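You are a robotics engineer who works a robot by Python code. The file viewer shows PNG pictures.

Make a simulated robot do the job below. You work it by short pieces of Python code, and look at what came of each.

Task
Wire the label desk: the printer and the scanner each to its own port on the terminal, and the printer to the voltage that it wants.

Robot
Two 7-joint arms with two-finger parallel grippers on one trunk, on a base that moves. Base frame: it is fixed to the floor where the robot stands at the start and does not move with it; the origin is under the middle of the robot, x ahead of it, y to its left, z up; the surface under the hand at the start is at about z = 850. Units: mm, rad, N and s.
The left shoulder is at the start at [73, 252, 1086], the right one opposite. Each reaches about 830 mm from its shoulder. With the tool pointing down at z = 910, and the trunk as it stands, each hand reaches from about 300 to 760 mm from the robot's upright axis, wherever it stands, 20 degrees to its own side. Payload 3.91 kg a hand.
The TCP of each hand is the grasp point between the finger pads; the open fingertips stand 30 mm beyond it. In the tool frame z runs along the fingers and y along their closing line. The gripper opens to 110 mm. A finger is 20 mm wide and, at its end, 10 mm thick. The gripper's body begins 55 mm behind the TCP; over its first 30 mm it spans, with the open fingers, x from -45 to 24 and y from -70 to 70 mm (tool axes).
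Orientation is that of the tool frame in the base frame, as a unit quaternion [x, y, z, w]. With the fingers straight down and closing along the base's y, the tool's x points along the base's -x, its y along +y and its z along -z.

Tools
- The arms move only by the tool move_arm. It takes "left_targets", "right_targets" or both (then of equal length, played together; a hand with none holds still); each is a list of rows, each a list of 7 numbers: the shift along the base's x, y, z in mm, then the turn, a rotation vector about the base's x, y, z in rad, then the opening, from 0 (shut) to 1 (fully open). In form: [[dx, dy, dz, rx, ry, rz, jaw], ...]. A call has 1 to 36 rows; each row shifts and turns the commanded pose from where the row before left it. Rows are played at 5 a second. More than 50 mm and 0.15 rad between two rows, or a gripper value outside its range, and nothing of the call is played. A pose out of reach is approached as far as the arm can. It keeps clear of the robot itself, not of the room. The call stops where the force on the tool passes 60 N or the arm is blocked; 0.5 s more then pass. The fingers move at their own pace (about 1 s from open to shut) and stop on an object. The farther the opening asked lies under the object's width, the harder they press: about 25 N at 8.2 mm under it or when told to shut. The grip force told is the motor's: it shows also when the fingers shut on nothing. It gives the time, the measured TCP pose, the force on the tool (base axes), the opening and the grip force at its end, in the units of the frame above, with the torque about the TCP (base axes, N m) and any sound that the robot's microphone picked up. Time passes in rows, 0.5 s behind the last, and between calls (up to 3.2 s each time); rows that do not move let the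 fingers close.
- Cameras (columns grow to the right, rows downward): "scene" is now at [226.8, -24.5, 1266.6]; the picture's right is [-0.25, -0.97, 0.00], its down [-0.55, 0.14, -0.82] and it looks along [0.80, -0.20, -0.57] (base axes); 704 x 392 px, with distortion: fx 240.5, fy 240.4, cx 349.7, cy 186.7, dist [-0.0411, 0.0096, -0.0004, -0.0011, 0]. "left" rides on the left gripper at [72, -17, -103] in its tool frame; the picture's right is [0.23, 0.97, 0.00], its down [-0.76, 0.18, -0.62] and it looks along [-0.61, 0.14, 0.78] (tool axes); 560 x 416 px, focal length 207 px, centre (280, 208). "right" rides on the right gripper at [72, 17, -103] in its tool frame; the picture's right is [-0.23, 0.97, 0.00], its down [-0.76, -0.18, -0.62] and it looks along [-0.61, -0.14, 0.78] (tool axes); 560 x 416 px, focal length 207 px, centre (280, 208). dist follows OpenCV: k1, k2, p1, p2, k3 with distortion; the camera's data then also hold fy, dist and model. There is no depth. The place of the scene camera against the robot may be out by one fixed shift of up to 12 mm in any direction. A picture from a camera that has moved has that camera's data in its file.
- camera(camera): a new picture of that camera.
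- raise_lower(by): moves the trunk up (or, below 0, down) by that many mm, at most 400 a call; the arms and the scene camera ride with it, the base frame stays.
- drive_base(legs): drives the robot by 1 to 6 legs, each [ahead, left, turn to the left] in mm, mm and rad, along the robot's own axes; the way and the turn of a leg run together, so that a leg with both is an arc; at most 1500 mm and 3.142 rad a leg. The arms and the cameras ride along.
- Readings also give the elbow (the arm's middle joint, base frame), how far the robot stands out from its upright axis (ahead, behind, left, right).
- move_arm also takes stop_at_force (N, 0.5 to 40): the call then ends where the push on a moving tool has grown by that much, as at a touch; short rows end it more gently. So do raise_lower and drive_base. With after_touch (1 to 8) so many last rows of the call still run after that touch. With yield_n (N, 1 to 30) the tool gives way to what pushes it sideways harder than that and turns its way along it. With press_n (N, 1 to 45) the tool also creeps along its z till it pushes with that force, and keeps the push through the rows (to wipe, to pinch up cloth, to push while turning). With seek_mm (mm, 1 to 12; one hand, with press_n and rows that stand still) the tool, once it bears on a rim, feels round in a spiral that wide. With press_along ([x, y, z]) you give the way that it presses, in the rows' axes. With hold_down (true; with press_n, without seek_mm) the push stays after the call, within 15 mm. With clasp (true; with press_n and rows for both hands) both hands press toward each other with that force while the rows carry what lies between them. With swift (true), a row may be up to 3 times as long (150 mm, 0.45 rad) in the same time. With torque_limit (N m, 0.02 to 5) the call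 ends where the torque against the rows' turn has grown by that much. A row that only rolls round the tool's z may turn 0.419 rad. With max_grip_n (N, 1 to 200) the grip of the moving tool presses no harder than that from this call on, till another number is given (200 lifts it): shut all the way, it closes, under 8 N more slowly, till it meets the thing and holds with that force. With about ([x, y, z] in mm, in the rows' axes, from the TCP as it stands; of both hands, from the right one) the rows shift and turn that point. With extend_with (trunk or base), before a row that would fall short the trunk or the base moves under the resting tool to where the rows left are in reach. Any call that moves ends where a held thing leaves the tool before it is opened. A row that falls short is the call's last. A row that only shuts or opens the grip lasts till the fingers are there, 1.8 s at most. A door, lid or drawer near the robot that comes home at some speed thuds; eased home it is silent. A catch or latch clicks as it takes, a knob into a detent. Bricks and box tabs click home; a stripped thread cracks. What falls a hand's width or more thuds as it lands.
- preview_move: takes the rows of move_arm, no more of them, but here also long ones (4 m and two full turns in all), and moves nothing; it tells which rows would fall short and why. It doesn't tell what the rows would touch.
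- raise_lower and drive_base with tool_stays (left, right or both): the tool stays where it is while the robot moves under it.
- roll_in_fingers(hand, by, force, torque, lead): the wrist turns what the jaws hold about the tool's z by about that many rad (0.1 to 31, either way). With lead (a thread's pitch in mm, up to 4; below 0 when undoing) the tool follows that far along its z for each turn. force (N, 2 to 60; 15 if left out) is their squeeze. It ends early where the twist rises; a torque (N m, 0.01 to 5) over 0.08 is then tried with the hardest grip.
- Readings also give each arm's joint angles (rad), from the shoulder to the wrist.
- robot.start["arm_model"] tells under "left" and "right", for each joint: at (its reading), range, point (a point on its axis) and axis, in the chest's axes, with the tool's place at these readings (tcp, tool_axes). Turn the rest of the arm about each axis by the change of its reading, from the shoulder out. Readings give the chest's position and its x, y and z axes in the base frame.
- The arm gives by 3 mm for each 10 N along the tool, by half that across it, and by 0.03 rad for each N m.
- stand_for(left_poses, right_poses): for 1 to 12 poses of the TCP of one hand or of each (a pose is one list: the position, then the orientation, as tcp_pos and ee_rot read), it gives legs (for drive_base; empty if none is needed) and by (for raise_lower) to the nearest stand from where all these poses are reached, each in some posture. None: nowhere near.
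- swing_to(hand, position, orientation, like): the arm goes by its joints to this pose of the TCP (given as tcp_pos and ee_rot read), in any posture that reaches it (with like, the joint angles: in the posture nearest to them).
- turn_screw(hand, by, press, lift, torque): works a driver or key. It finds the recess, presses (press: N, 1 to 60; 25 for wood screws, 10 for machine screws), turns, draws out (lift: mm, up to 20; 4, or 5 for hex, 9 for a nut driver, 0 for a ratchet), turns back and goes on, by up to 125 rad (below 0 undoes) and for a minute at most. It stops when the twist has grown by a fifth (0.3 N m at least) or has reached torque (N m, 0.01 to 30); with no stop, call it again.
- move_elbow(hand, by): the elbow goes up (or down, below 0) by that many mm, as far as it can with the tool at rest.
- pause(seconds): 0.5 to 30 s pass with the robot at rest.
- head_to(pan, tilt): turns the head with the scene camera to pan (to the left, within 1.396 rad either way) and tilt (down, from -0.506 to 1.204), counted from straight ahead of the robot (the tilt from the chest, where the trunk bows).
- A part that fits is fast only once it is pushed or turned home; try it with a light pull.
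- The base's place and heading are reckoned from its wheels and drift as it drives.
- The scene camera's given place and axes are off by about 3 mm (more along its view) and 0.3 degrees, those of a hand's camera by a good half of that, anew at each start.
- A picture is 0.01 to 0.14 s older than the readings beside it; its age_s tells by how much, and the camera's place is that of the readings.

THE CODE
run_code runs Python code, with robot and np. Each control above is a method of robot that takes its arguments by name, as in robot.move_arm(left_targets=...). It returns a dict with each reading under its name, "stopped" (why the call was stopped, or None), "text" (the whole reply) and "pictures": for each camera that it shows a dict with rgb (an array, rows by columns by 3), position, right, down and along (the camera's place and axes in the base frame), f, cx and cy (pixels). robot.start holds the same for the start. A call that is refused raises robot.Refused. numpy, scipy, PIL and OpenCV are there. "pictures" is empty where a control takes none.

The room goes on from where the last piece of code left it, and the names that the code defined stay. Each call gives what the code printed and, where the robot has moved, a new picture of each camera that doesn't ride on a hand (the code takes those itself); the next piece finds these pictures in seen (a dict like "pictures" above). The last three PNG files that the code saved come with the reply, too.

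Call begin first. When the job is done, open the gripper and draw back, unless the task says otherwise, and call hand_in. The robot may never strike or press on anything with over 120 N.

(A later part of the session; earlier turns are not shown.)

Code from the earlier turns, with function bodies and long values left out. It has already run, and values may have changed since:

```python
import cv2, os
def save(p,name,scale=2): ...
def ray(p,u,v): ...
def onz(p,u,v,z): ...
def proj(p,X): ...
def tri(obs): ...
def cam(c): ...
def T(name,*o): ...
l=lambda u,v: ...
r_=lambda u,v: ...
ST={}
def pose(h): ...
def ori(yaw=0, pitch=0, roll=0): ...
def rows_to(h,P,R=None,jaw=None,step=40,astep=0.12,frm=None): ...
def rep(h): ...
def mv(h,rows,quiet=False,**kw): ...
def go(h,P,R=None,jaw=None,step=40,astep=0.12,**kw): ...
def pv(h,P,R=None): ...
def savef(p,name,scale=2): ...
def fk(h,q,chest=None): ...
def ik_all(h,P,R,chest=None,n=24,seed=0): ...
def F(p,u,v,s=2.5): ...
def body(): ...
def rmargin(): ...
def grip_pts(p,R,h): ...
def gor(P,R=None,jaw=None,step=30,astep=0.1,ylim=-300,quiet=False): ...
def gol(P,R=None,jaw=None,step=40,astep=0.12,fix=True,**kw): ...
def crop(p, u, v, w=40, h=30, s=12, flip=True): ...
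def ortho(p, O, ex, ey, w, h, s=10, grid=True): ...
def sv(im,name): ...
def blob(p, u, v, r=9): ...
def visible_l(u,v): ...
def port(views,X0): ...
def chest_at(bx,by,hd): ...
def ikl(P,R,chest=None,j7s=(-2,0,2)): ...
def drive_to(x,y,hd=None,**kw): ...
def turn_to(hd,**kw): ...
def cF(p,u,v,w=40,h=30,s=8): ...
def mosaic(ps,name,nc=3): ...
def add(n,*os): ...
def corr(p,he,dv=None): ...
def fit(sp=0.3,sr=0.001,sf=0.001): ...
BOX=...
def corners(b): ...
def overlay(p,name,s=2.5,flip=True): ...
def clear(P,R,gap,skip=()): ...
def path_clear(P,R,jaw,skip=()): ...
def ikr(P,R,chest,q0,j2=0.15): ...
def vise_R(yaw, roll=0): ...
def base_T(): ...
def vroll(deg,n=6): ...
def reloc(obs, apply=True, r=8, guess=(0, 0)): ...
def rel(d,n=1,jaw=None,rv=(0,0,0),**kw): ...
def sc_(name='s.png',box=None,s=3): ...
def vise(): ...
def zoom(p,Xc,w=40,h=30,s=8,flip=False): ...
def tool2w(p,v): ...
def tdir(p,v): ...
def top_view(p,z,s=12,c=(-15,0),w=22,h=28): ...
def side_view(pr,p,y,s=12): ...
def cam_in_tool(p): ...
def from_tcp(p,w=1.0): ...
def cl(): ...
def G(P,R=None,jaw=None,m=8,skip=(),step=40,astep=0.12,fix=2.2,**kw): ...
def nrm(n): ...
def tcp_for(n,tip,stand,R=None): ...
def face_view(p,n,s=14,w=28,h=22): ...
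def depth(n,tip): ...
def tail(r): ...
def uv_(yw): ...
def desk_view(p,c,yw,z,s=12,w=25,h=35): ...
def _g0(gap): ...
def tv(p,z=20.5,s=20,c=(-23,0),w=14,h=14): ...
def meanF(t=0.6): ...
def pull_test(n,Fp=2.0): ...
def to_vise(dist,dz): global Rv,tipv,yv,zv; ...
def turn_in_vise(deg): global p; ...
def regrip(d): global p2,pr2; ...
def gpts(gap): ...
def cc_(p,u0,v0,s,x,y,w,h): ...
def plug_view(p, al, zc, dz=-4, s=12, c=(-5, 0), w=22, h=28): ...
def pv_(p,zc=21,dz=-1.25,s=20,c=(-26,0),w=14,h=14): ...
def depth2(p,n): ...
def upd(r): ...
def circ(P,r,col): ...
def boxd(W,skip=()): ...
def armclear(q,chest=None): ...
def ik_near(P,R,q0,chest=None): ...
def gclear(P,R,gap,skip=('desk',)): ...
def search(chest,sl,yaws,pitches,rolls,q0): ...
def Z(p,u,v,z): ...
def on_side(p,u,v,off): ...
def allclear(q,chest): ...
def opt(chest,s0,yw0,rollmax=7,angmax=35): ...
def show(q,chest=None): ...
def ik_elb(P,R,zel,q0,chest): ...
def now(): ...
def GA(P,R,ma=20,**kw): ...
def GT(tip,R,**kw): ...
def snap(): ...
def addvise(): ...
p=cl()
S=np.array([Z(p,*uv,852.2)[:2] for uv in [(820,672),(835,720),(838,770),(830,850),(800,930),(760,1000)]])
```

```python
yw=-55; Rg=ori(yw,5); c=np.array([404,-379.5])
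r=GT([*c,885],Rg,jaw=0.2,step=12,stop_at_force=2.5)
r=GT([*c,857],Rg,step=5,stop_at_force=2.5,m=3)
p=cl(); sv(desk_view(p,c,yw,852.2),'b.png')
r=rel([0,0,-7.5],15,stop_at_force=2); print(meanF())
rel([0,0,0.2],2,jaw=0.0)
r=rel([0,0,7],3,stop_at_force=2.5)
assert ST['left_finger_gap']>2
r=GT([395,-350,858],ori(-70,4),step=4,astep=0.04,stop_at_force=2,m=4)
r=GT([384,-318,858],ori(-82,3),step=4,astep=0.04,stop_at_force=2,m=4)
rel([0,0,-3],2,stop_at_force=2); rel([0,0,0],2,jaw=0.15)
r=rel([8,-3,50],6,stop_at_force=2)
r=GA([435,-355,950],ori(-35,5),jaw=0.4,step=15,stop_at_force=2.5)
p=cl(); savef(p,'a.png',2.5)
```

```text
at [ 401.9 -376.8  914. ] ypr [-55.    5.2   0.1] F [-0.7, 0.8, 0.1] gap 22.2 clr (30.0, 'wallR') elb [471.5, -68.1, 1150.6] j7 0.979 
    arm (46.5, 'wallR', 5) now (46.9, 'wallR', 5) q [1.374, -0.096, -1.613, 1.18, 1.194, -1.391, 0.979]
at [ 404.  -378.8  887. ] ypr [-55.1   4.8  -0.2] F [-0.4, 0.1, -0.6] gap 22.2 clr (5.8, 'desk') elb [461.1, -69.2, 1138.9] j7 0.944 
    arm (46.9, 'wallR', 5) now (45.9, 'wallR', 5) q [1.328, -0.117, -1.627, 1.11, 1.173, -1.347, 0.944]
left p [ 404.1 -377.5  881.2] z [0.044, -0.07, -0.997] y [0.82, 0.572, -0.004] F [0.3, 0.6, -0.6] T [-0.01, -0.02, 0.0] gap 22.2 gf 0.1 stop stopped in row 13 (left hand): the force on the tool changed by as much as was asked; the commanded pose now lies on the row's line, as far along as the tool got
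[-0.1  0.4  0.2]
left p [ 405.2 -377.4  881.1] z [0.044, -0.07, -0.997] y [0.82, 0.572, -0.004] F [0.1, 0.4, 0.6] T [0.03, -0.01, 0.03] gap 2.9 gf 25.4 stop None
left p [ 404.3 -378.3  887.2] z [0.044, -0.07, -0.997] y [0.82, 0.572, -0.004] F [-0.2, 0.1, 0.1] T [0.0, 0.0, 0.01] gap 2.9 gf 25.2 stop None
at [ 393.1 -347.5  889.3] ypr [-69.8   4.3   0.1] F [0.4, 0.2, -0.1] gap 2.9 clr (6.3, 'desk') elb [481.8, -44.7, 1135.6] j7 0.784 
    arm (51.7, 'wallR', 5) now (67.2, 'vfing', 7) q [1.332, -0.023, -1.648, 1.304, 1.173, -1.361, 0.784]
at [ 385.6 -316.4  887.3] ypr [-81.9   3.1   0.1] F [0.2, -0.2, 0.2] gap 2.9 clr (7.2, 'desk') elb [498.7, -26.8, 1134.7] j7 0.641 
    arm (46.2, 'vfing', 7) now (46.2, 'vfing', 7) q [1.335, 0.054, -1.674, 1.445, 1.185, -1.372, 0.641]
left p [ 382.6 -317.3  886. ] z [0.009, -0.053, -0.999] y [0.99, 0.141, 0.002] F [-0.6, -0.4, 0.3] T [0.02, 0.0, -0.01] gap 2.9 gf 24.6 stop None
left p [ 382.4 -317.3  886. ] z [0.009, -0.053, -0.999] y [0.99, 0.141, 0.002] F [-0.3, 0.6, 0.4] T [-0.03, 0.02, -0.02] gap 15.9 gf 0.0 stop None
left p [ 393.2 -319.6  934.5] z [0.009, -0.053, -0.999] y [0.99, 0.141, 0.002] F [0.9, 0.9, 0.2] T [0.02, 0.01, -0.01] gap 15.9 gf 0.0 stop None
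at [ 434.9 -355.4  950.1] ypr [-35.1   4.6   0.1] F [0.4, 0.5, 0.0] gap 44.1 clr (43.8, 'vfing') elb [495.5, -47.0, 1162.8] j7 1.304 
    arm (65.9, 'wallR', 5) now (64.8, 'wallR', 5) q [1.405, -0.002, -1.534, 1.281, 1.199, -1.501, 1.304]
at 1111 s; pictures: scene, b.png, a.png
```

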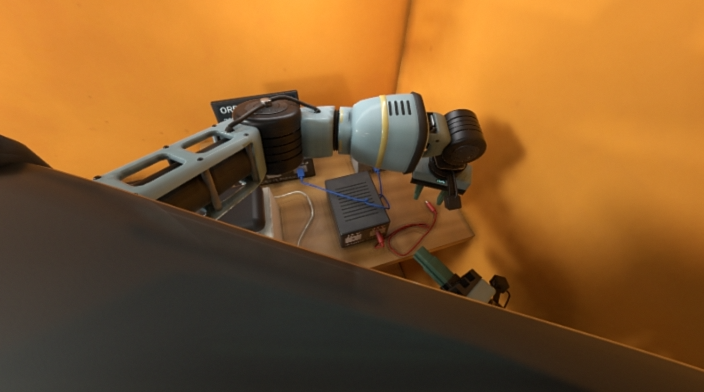

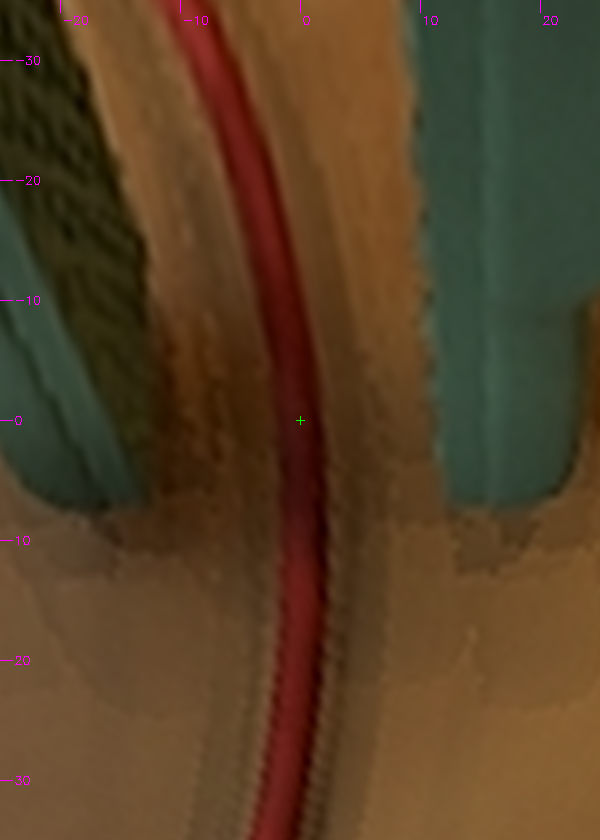

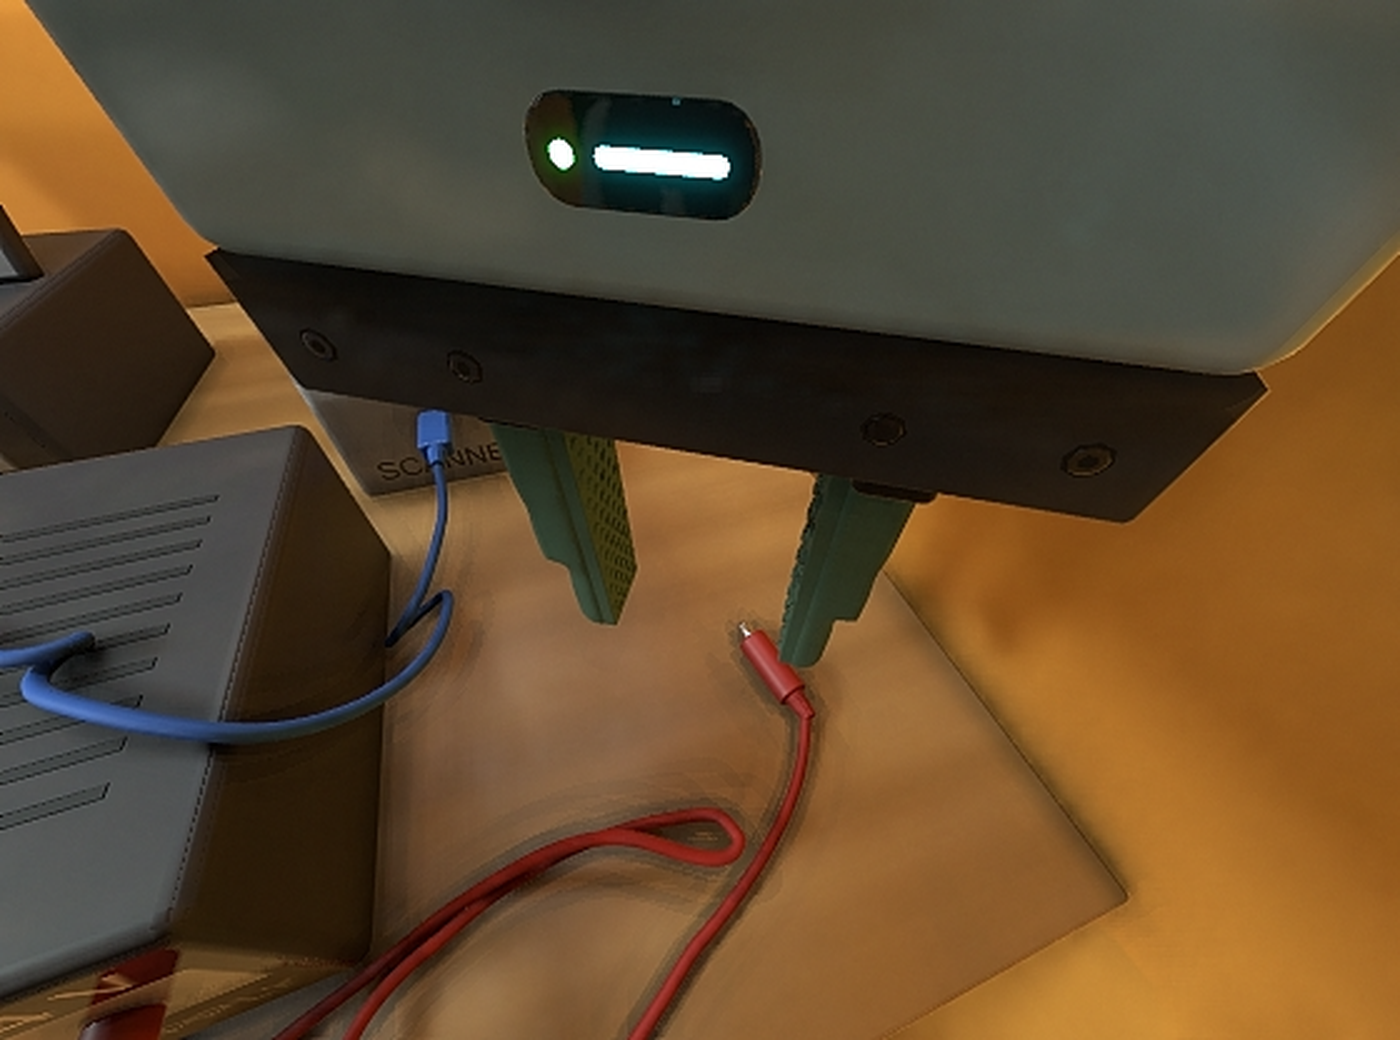

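```python
f_,b_=Z(p,752,639,856.3),Z(p,793,694,856.3); print(f_,b_); d=f_-b_; yw=float(np.degrees(np.arctan2(d[1],d[0]))); c=((f_+b_)/2)[:2]; print(c,yw)
Rg=ori(yw,0,-6); print(clear(np.r_[c,882],Rg,20))
r=GT([c[0]-3,c[1]+2,880],Rg,jaw=0.2,step=10,stop_at_force=2.5)
p=cl(); sv(desk_view(p,c,yw,856.3),'a.png')
```

```text
[ 454.4 -387.6  856.3] [ 427.1 -391.9  856.3]
[ 440.75 -389.75] 8.951070641679685
[(-0.2, 'desk'), (13.7, 'wallR'), (69.3, 'ps')]
at [ 436.  -385.5  910.3] ypr [ 8.9  0.1 -5.9] F [0.6, -0.2, 0.5] gap 22.1 clr (18.7, 'wallR') elb [470.5, -60.3, 1130.9] j7 1.937 
    arm (50.3, 'wallR', 5) now (49.7, 'wallR', 5) q [1.293, -0.082, -1.454, 1.079, 1.101, -1.408, 1.937]
at 1114 s; pictures: scene, a.png
```

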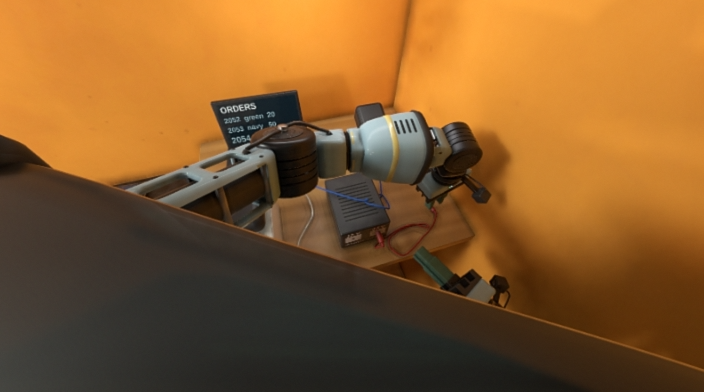

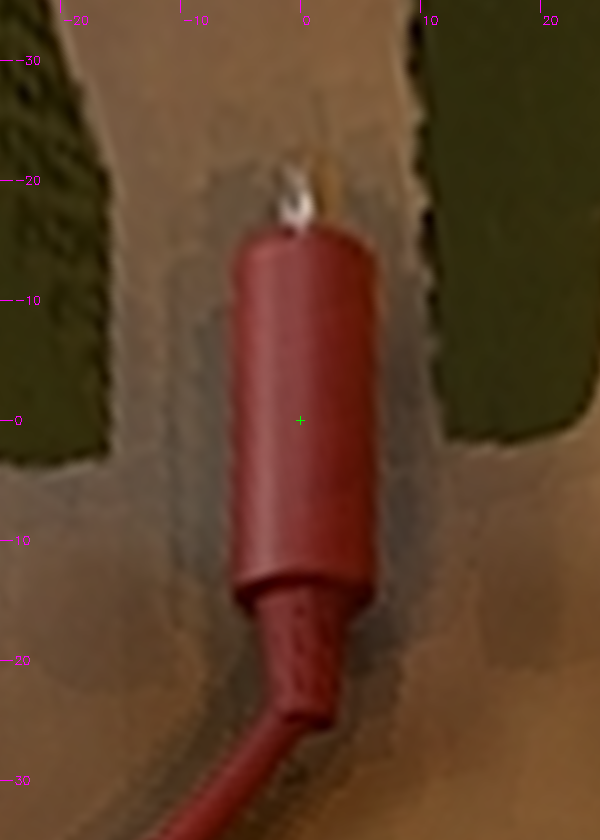

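```python
ax,lf=uv_(yw); A0=np.r_[c,856.3]-ax*6.3-lf*0.4; Pg=A0-Rg.apply([0,0,26])
r=GA(Pg+[0,0,12],Rg,jaw=0.18,step=6,stop_at_force=2.5,m=4)
r=rel([0,0,-9],5,stop_at_force=2)
if not r['stopped']: r=rel([0,0,-4],8,stop_at_force=2)
p=cl(); a=top_view(p,26,c=(-8,0),w=22,h=32); print(meanF())
rel([0,0,0],2,jaw=0.0); p=cl(); print('tcp z',p['tcp'][0][2],ST['left_tcp_pos'])
r=rel([0,8,40],8,stop_at_force=2.5)
p=cl(); sv(np.hstack([a,top_view(p,26,c=(-8,0),w=22,h=32)]),'a.png')
```

```text
at [ 434.7 -387.6  894.4] ypr [ 9.   0.1 -6.4] F [0.3, -0.4, -0.7] gap 20.5 clr (11.8, 'desk') elb [462.7, -63.1, 1125.1] j7 1.925 
    arm (46.8, 'wallR', 5) now (49.0, 'wallR', 7) q [1.269, -0.096, -1.463, 1.045, 1.084, -1.375, 1.925]
left p [ 432.6 -386.8  886.5] z [0.019, -0.109, -0.994] y [-0.155, 0.982, -0.11] F [0.4, 0.4, -0.3] T [0.0, -0.01, -0.02] gap 20.5 gf 0.1 stop None
left p [ 434.3 -387.6  881.6] z [0.017, -0.109, -0.994] y [-0.155, 0.982, -0.11] F [0.4, -1.8, 0.7] T [0.05, 0.01, 0.0] gap 20.5 gf 0.1 stop stopped in row 7 (left hand): the force on the tool changed by as much as was asked; the commanded pose now lies on the row's line, as far along as the tool got
[0.9 0.1 1.3]
left p [ 435.4 -388.4  880.7] z [0.017, -0.109, -0.994] y [-0.155, 0.982, -0.11] F [-0.1, 0.1, 0.1] T [-0.02, -0.02, 0.01] gap 11.3 gf 24.8 stop None
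tcp z 881.7415569424475 [435.4, -388.5, 880.9]
left p [ 434.2 -379.7  921.3] z [0.017, -0.111, -0.994] y [-0.155, 0.982, -0.112] F [-0.4, 0.2, -1.0] T [-0.04, 0.02, 0.0] gap 11.3 gf 24.4 stop None
at 1123 s; pictures: scene, a.png
```

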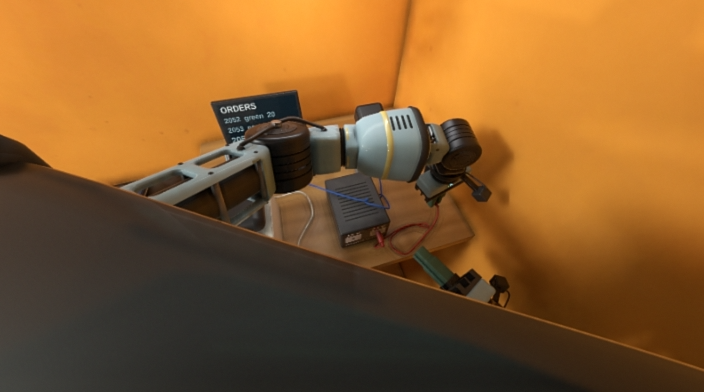

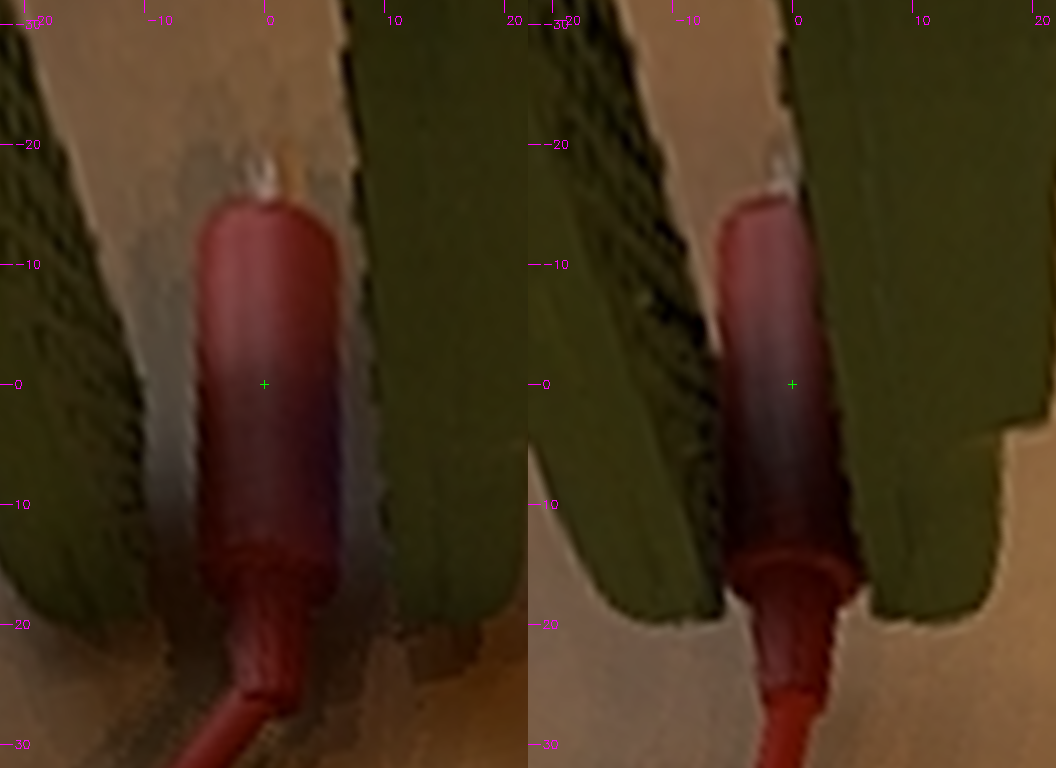

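```python
r=GA([400,-320,960],ori(-35,0),step=10,stop_at_force=2)
r=GA([385,-280,955],ori(-50,0),step=10,stop_at_force=2)
p=cl(); pr=cam('right'); sv(np.hstack([top_view(p,25,c=(-8,0),w=22,h=32),ortho(pr,tool2w(p,[-15,0,24]),tdir(p,[-1,0,0]),tdir(p,[0,0,1]),28,32,12)]),'a.png')
ims=[]
r=GA([430,-290,1100],ori(-50,20),step=6,astep=0.04,stop_at_force=2); ims.append(cam('scene')['rgb'][60:300,280:500])
if not r['stopped']: r=GA([470,-260,1230],ori(-52,42),step=6,astep=0.04,stop_at_force=2); ims.append(cam('scene')['rgb'][60:300,280:500])
sv(cv2.resize(np.hstack(ims),None,fx=3.2,fy=3.2,interpolation=cv2.INTER_CUBIC),'s.png')
```

```text
at [ 400.4 -319.8  960.6] ypr [-34.9   0.1   0.1] F [-0.3, -0.5, -0.2] gap 11.3 clr (28.1, 'wallR') elb [507.3, -31.2, 1156.6] j7 1.41 
    arm (62.5, 'wallR', 5) now (88.4, 'wallR', 5) q [1.389, 0.061, -1.513, 1.466, 1.258, -1.576, 1.41]
at [ 386.3 -278.9  955.4] ypr [-49.9  -0.1   0.2] F [-0.2, 0.0, 0.6] gap 11.3 clr (19.4, 'ps') elb [524.1, -7.4, 1155.5] j7 1.262 
    arm (85.9, 'vfing', 7) now (85.7, 'vfing', 7) q [1.377, 0.154, -1.548, 1.665, 1.253, -1.58, 1.262]
at [ 429.3 -290.3 1100.4] ypr [-50.5  19.9  -0.3] F [0.2, 0.0, 0.7] gap 11.3 clr (17.5, 'ps') elb [552.9, 15.0, 1237.1] j7 1.326 
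    arm (107.0, 'lid', 0) now (110.2, 'shelf', 0) q [1.614, 0.257, -1.421, 1.883, 1.194, -1.634, 1.326]
at [ 470.7 -260.  1230.5] ypr [-51.8  42.2  -0.1] F [0.4, 0.1, 0.3] gap 11.3 clr (129.7, 'wallR') elb [572.4, 76.4, 1293.5] j7 1.306 
    arm (50.8, 'shelf', 0) now (51.6, 'shelf', 0) q [1.784, 0.443, -1.285, 2.108, 1.08, -1.646, 1.306]
at 1143 s; pictures: scene, a.png, s.png
```

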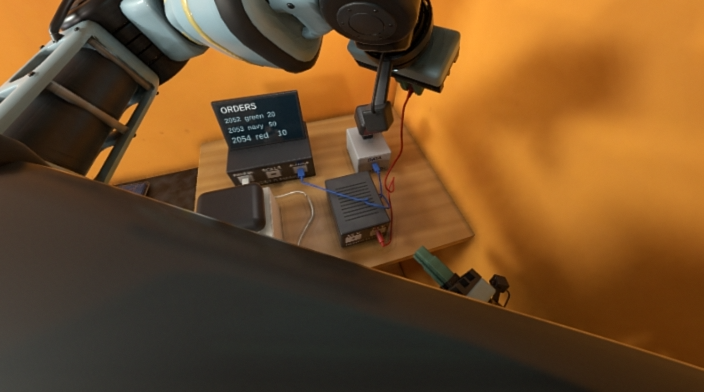

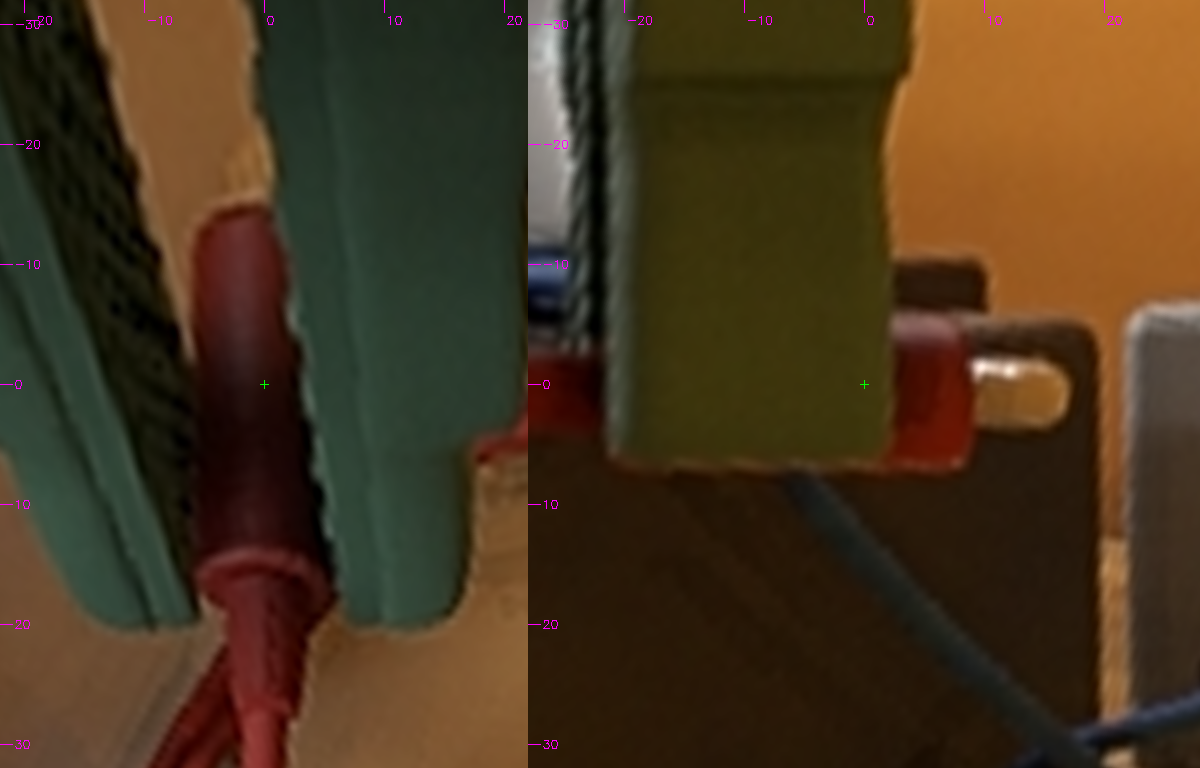

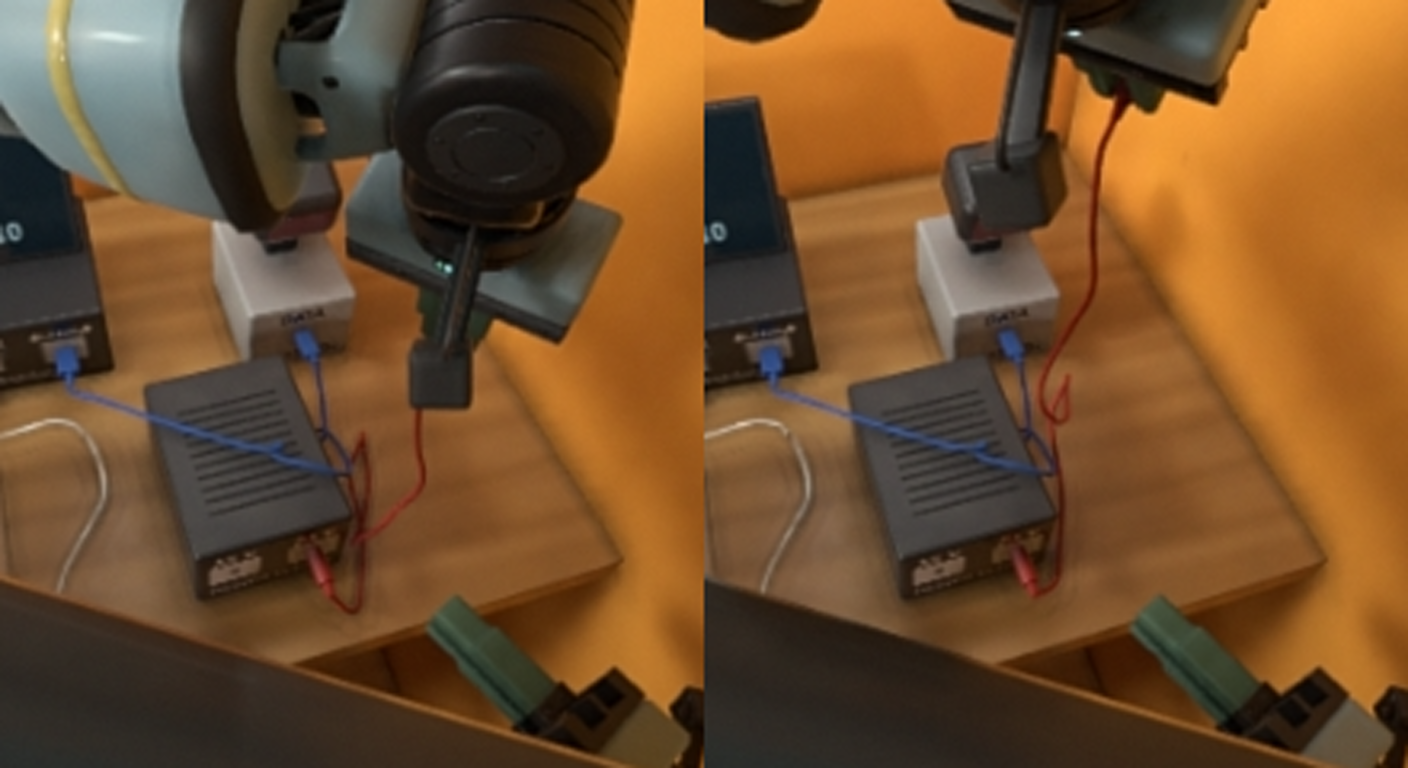

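```python
TIP=np.array([-28.5,0,25.3]); ims=[]
def snap2(): ims.append(cam('scene')['rgb'][40:300,250:470])
r=GA([440,-245,1295],ori(-52,48),step=5,astep=0.04,stop_at_force=2); snap2()
if not r['stopped']: r=GA([470,-140,1270],ori(-40,42),step=5,astep=0.04,stop_at_force=2); snap2()
sv(cv2.resize(np.hstack(ims),None,fx=3.2,fy=3.2,interpolation=cv2.INTER_CUBIC),'s.png'); pr=cam('right'); sv(cv2.resize(pr['rgb'],None,fx=2,fy=2,interpolation=cv2.INTER_CUBIC),'a.png')
```

```text
at [ 441.1 -244.6 1296.2] ypr [-52.2  47.9   0.2] F [0.2, 0.0, -0.1] gap 11.3 clr (161.6, 'shelf') elb [563.5, 73.6, 1333.0] j7 1.37 
    arm (32.2, 'shelf', 0) now (31.5, 'shelf', 0) q [1.904, 0.415, -1.206, 2.168, 1.141, -1.728, 1.37]
at [ 470.1 -137.2 1271.4] ypr [-39.8  42.3   0.6] F [1.1, -0.8, -0.4] gap 11.3 clr (159.0, 'shelf') elb [574.1, 164.6, 1353.2] j7 1.562 
    arm (27.0, 'shelf', 0) now (19.6, 'shelf', 0) q [2.011, 0.691, -1.279, 2.386, 1.354, -1.772, 1.562]
at 1152 s; pictures: scene, s.png, a.png
```

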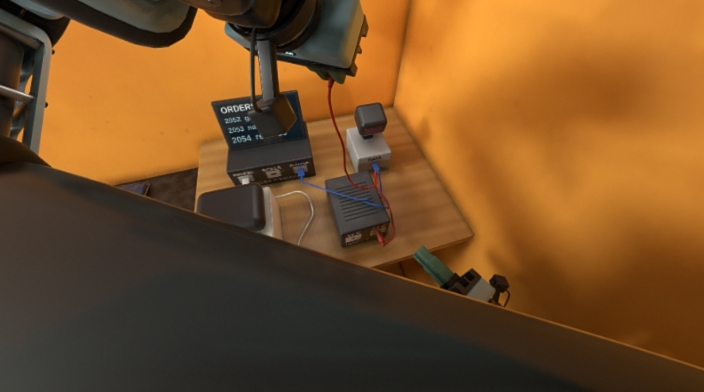

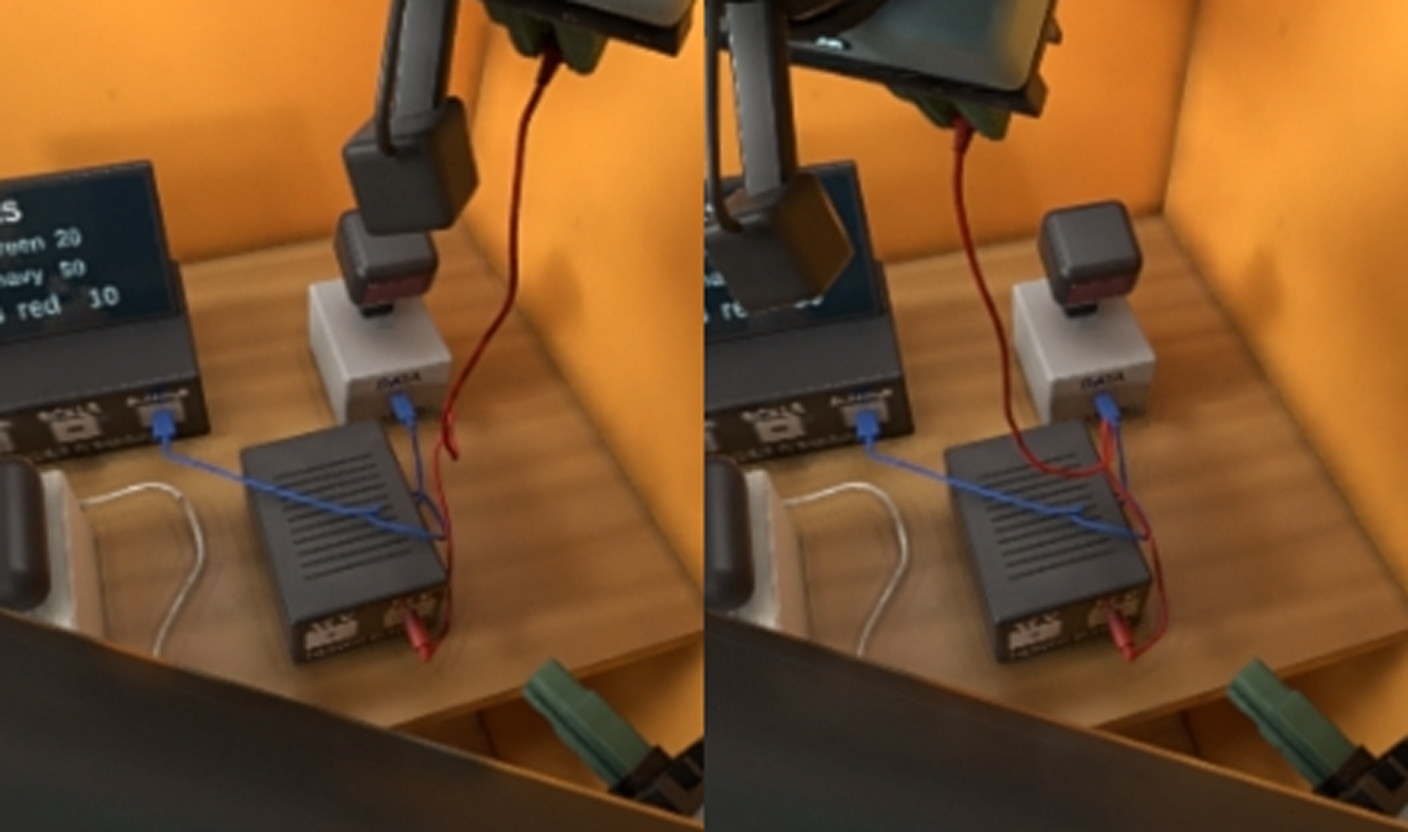

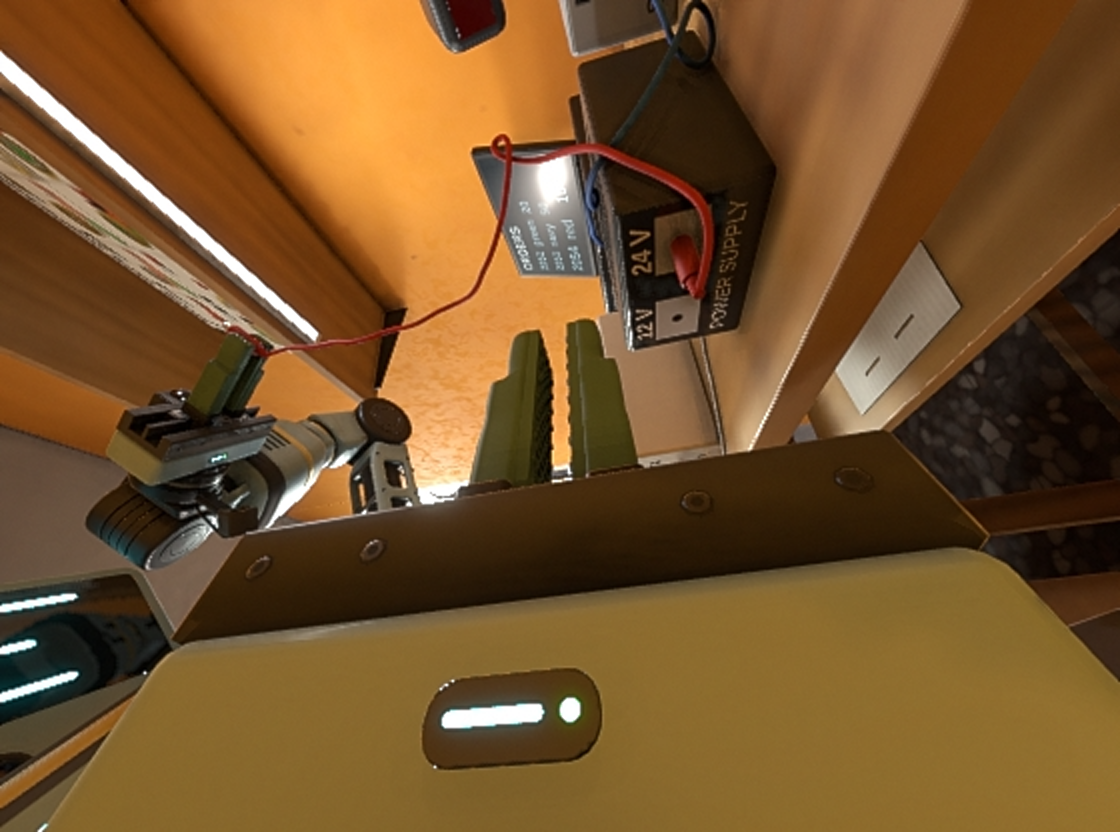

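```python
ims=[]
r=GA([455,-140,1200],ori(-36,30),step=6,astep=0.04,stop_at_force=2,ma=12)
if not r['stopped']: r=GA([420,-110,1080],ori(-25,8),step=6,astep=0.04,stop_at_force=2)
sc_(box=(200,60,520,300),s=3.5); pr=cam('right'); sv(cv2.resize(pr['rgb'],None,fx=2,fy=2,interpolation=cv2.INTER_CUBIC),'a.png'); body()
```

```text
at [ 454.8 -141.4 1200.2] ypr [-36.1  29.8  -0.2] F [0.3, 0.9, 0.1] gap 11.3 clr (162.4, 'shelf') elb [583.6, 141.6, 1318.8] j7 1.682 
    arm (20.1, 'shelf', 0) now (31.0, 'shelf', 0) q [1.883, 0.639, -1.349, 2.372, 1.395, -1.768, 1.682]
at [ 418.7 -110.  1078.9] ypr [-24.6   8.1  -0.5] F [0.5, -0.3, 0.8] gap 11.3 clr (119.0, 'ps') elb [589.6, 143.8, 1245.3] j7 1.904 
    arm (38.3, 'shelf', 0) now (88.0, 'shelf', 0) q [1.641, 0.649, -1.484, 2.372, 1.44, -1.682, 1.904]
chest [91.7, -29.5, 1260.7] [0.8048, -0.5796, -0.1281] base [105.3, -38.4, -0.623] out [351.0, 280.0, 494.0, 322.0] travel [-512.0, 2.0] 
 elbows [589.6, 143.8, 1245.3] [-158.9, -180.7, 956.0] 
 qL [1.641, 0.649, -1.484, 2.372, 1.44, -1.682, 1.904] 
 qR [-0.379, 0.065, -0.089, 2.203, -1.656, 0.883, 0.157]
at 1161 s; pictures: scene, s.png, a.png
```

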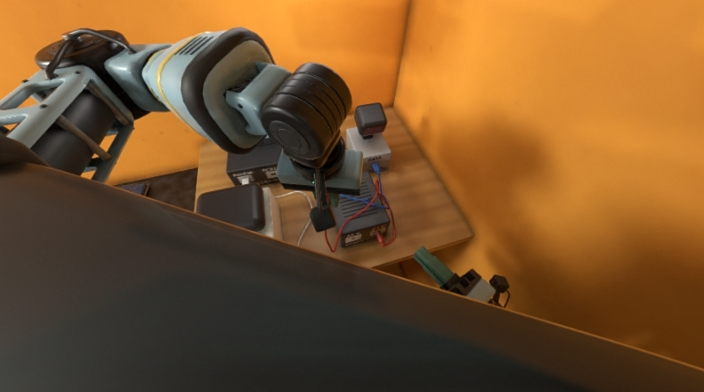

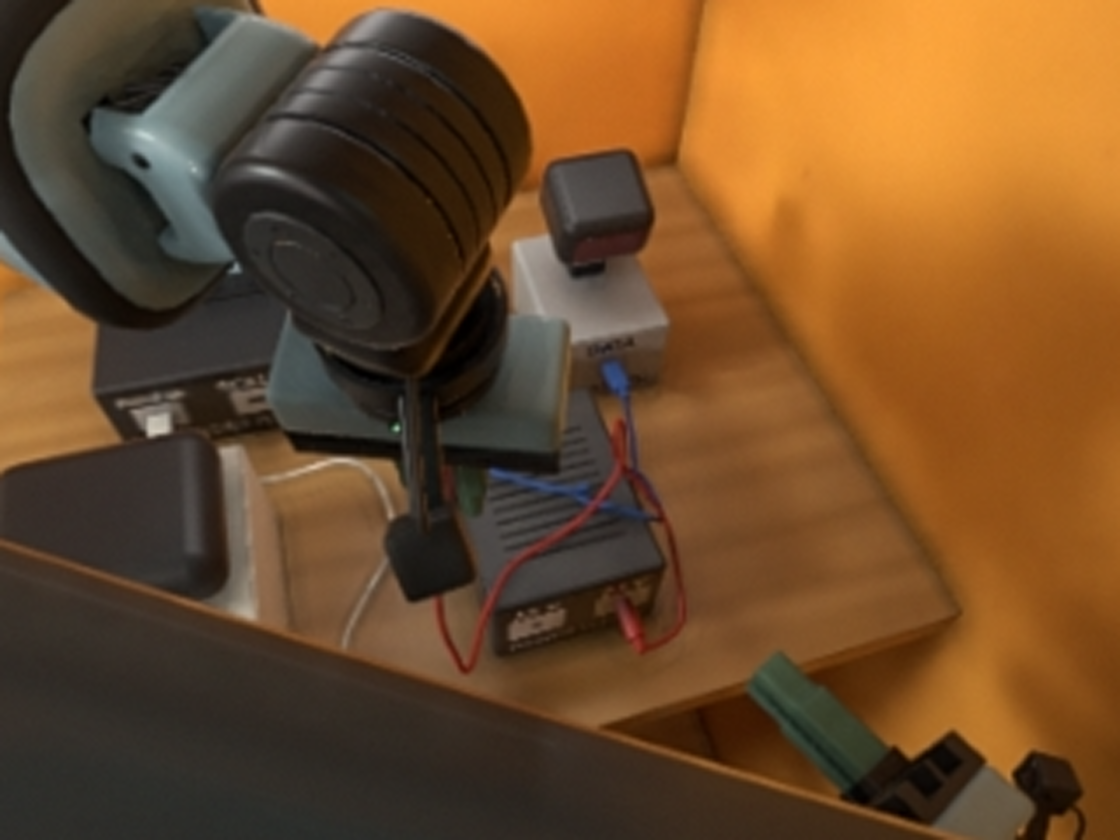

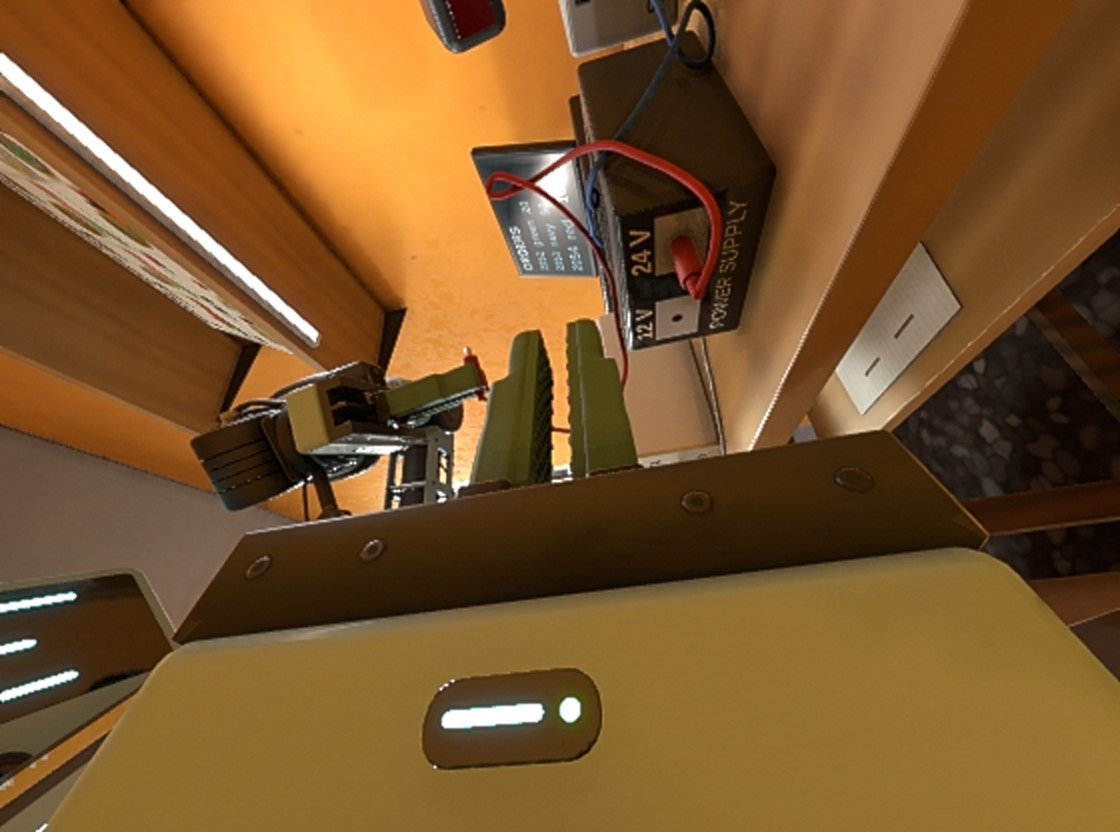

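```python
r=GA([450,-125,1075],ori(-25,5),step=8,stop_at_force=2)
r=drive_to(15,5,stop_at_force=2.5); print(ST['left_tcp_pos'],ST['left_wrist_force'],round(rmargin()))
if not r['stopped']:
    r=turn_to(-5,stop_at_force=2.5); print(ST['left_tcp_pos'],ST['left_wrist_force'],round(rmargin()))
addvise(); body()
p=cl(); savef(p,'a.png',2); pr=cam('right'); sv(cv2.resize(pr['rgb'],None,fx=2,fy=2,interpolation=cv2.INTER_CUBIC),'b.png')
```

```text
at [ 450.1 -125.6 1076. ] ypr [-25.    5.1   0.3] F [0.3, -0.2, -0.8] gap 11.3 clr (114.2, 'ps') elb [587.6, 147.4, 1246.3] j7 1.751 
    arm (88.0, 'shelf', 0) now (87.4, 'shelf', 0) q [1.641, 0.665, -1.491, 2.236, 1.477, -1.656, 1.751]
drive None [11.7, 8.8, -0.621]
[359.6, -82.1, 1075.3] [-0.3, 0.2, -0.3] 152
turn None [12.6, 6.8, -0.102]
[355.7, 101.9, 1075.3] [0.3, -1.3, -0.4] 150
chest [-2.5, 6.2, 1260.7] [0.9868, -0.1007, -0.1266] base [12.6, 6.8, -0.102] out [373.0, 280.0, 498.0, 322.0] travel [-513.0, 1.0] 
 elbows [338.7, 408.5, 1245.4] [-144.6, -251.7, 957.2] 
 qL [1.641, 0.665, -1.492, 2.236, 1.475, -1.655, 1.751] 
 qR [-0.38, 0.065, -0.089, 2.201, -1.656, 0.883, 0.155]
at 1171 s; pictures: scene, a.png, b.png
```

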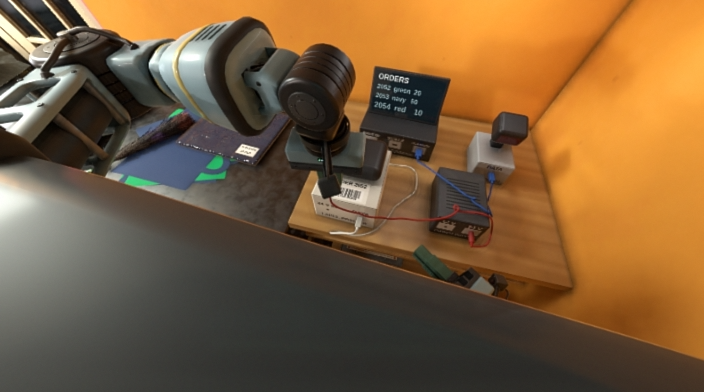

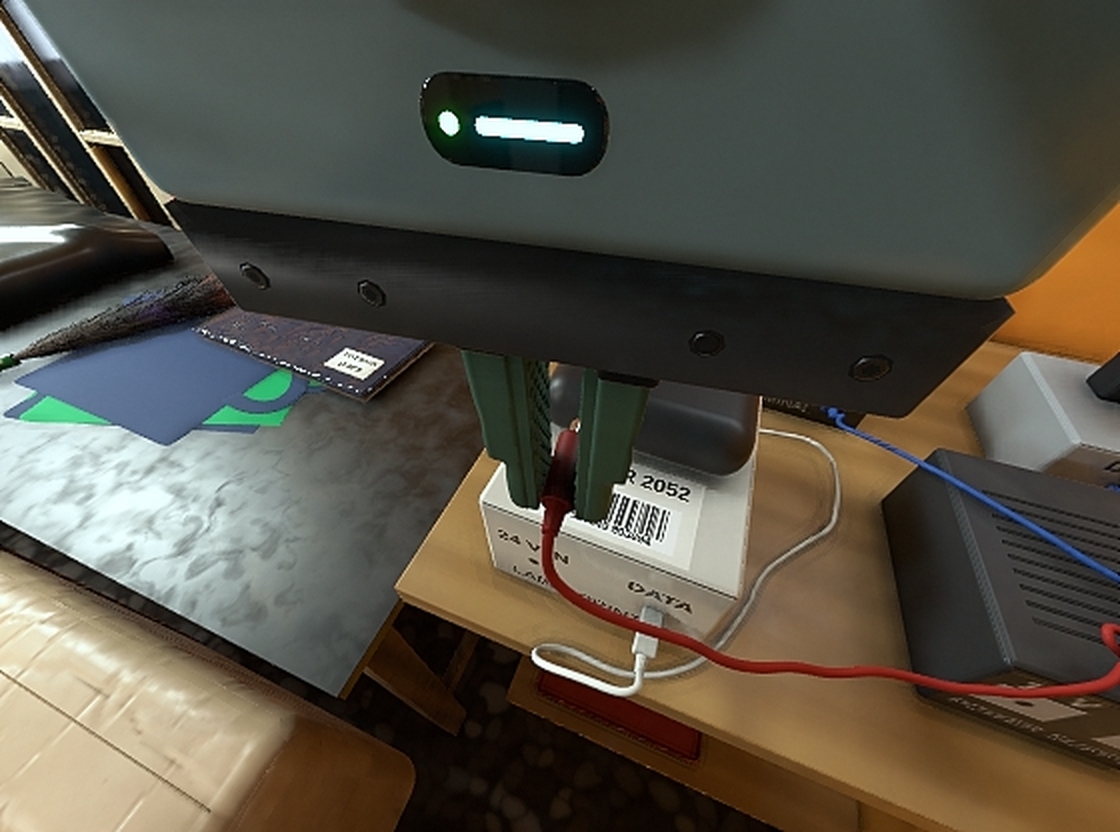

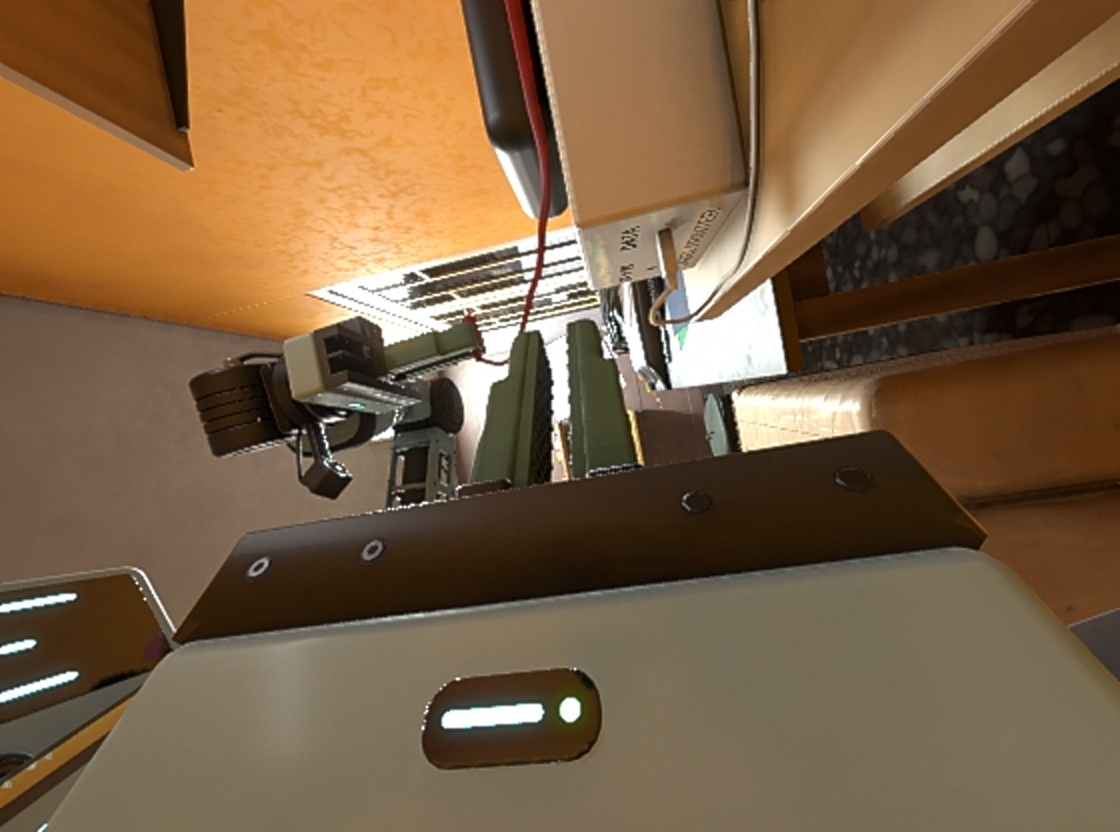

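```python
r=drive_to(-60,10,tool_stays='left',stop_at_force=2.5); print(ST['left_tcp_pos'],ST['left_wrist_force'],round(rmargin()))
addvise(); body()
r=GA([335,85,1010],ori(-4,0),step=8,stop_at_force=2); V=[cl()]
savef(V[0],'a.png',2.5); sc_(box=(260,110,560,290),s=4)
```

```text
drive None [-60.2, 4.9, -0.094]
[356.7, 102.0, 1073.6] [-0.1, 0.0, 0.1] 148
chest [-74.0, 9.7, 1260.6] [0.9868, -0.1007, -0.127] base [-60.2, 4.9, -0.094] out [446.0, 280.0, 488.0, 322.0] travel [-513.0, 1.0] 
 elbows [271.6, 400.5, 1241.2] [-215.6, -249.4, 955.8] 
 qL [1.637, 0.628, -1.482, 1.981, 1.456, -1.642, 1.531] 
 qR [-0.38, 0.065, -0.089, 2.201, -1.656, 0.883, 0.155]
at [ 334.8   86.4 1010.9] ypr [-4.  -0.   0.1] F [-0.3, 0.1, -0.9] gap 11.3 clr (51.0, 'printer') elb [273.9, 385.7, 1208.0] j7 1.401 
    arm (153.0, 'lid', 7) now (153.4, 'lid', 7) q [1.517, 0.592, -1.538, 1.962, 1.407, -1.569, 1.401]
at 1178 s; pictures: scene, a.png, s.png
```

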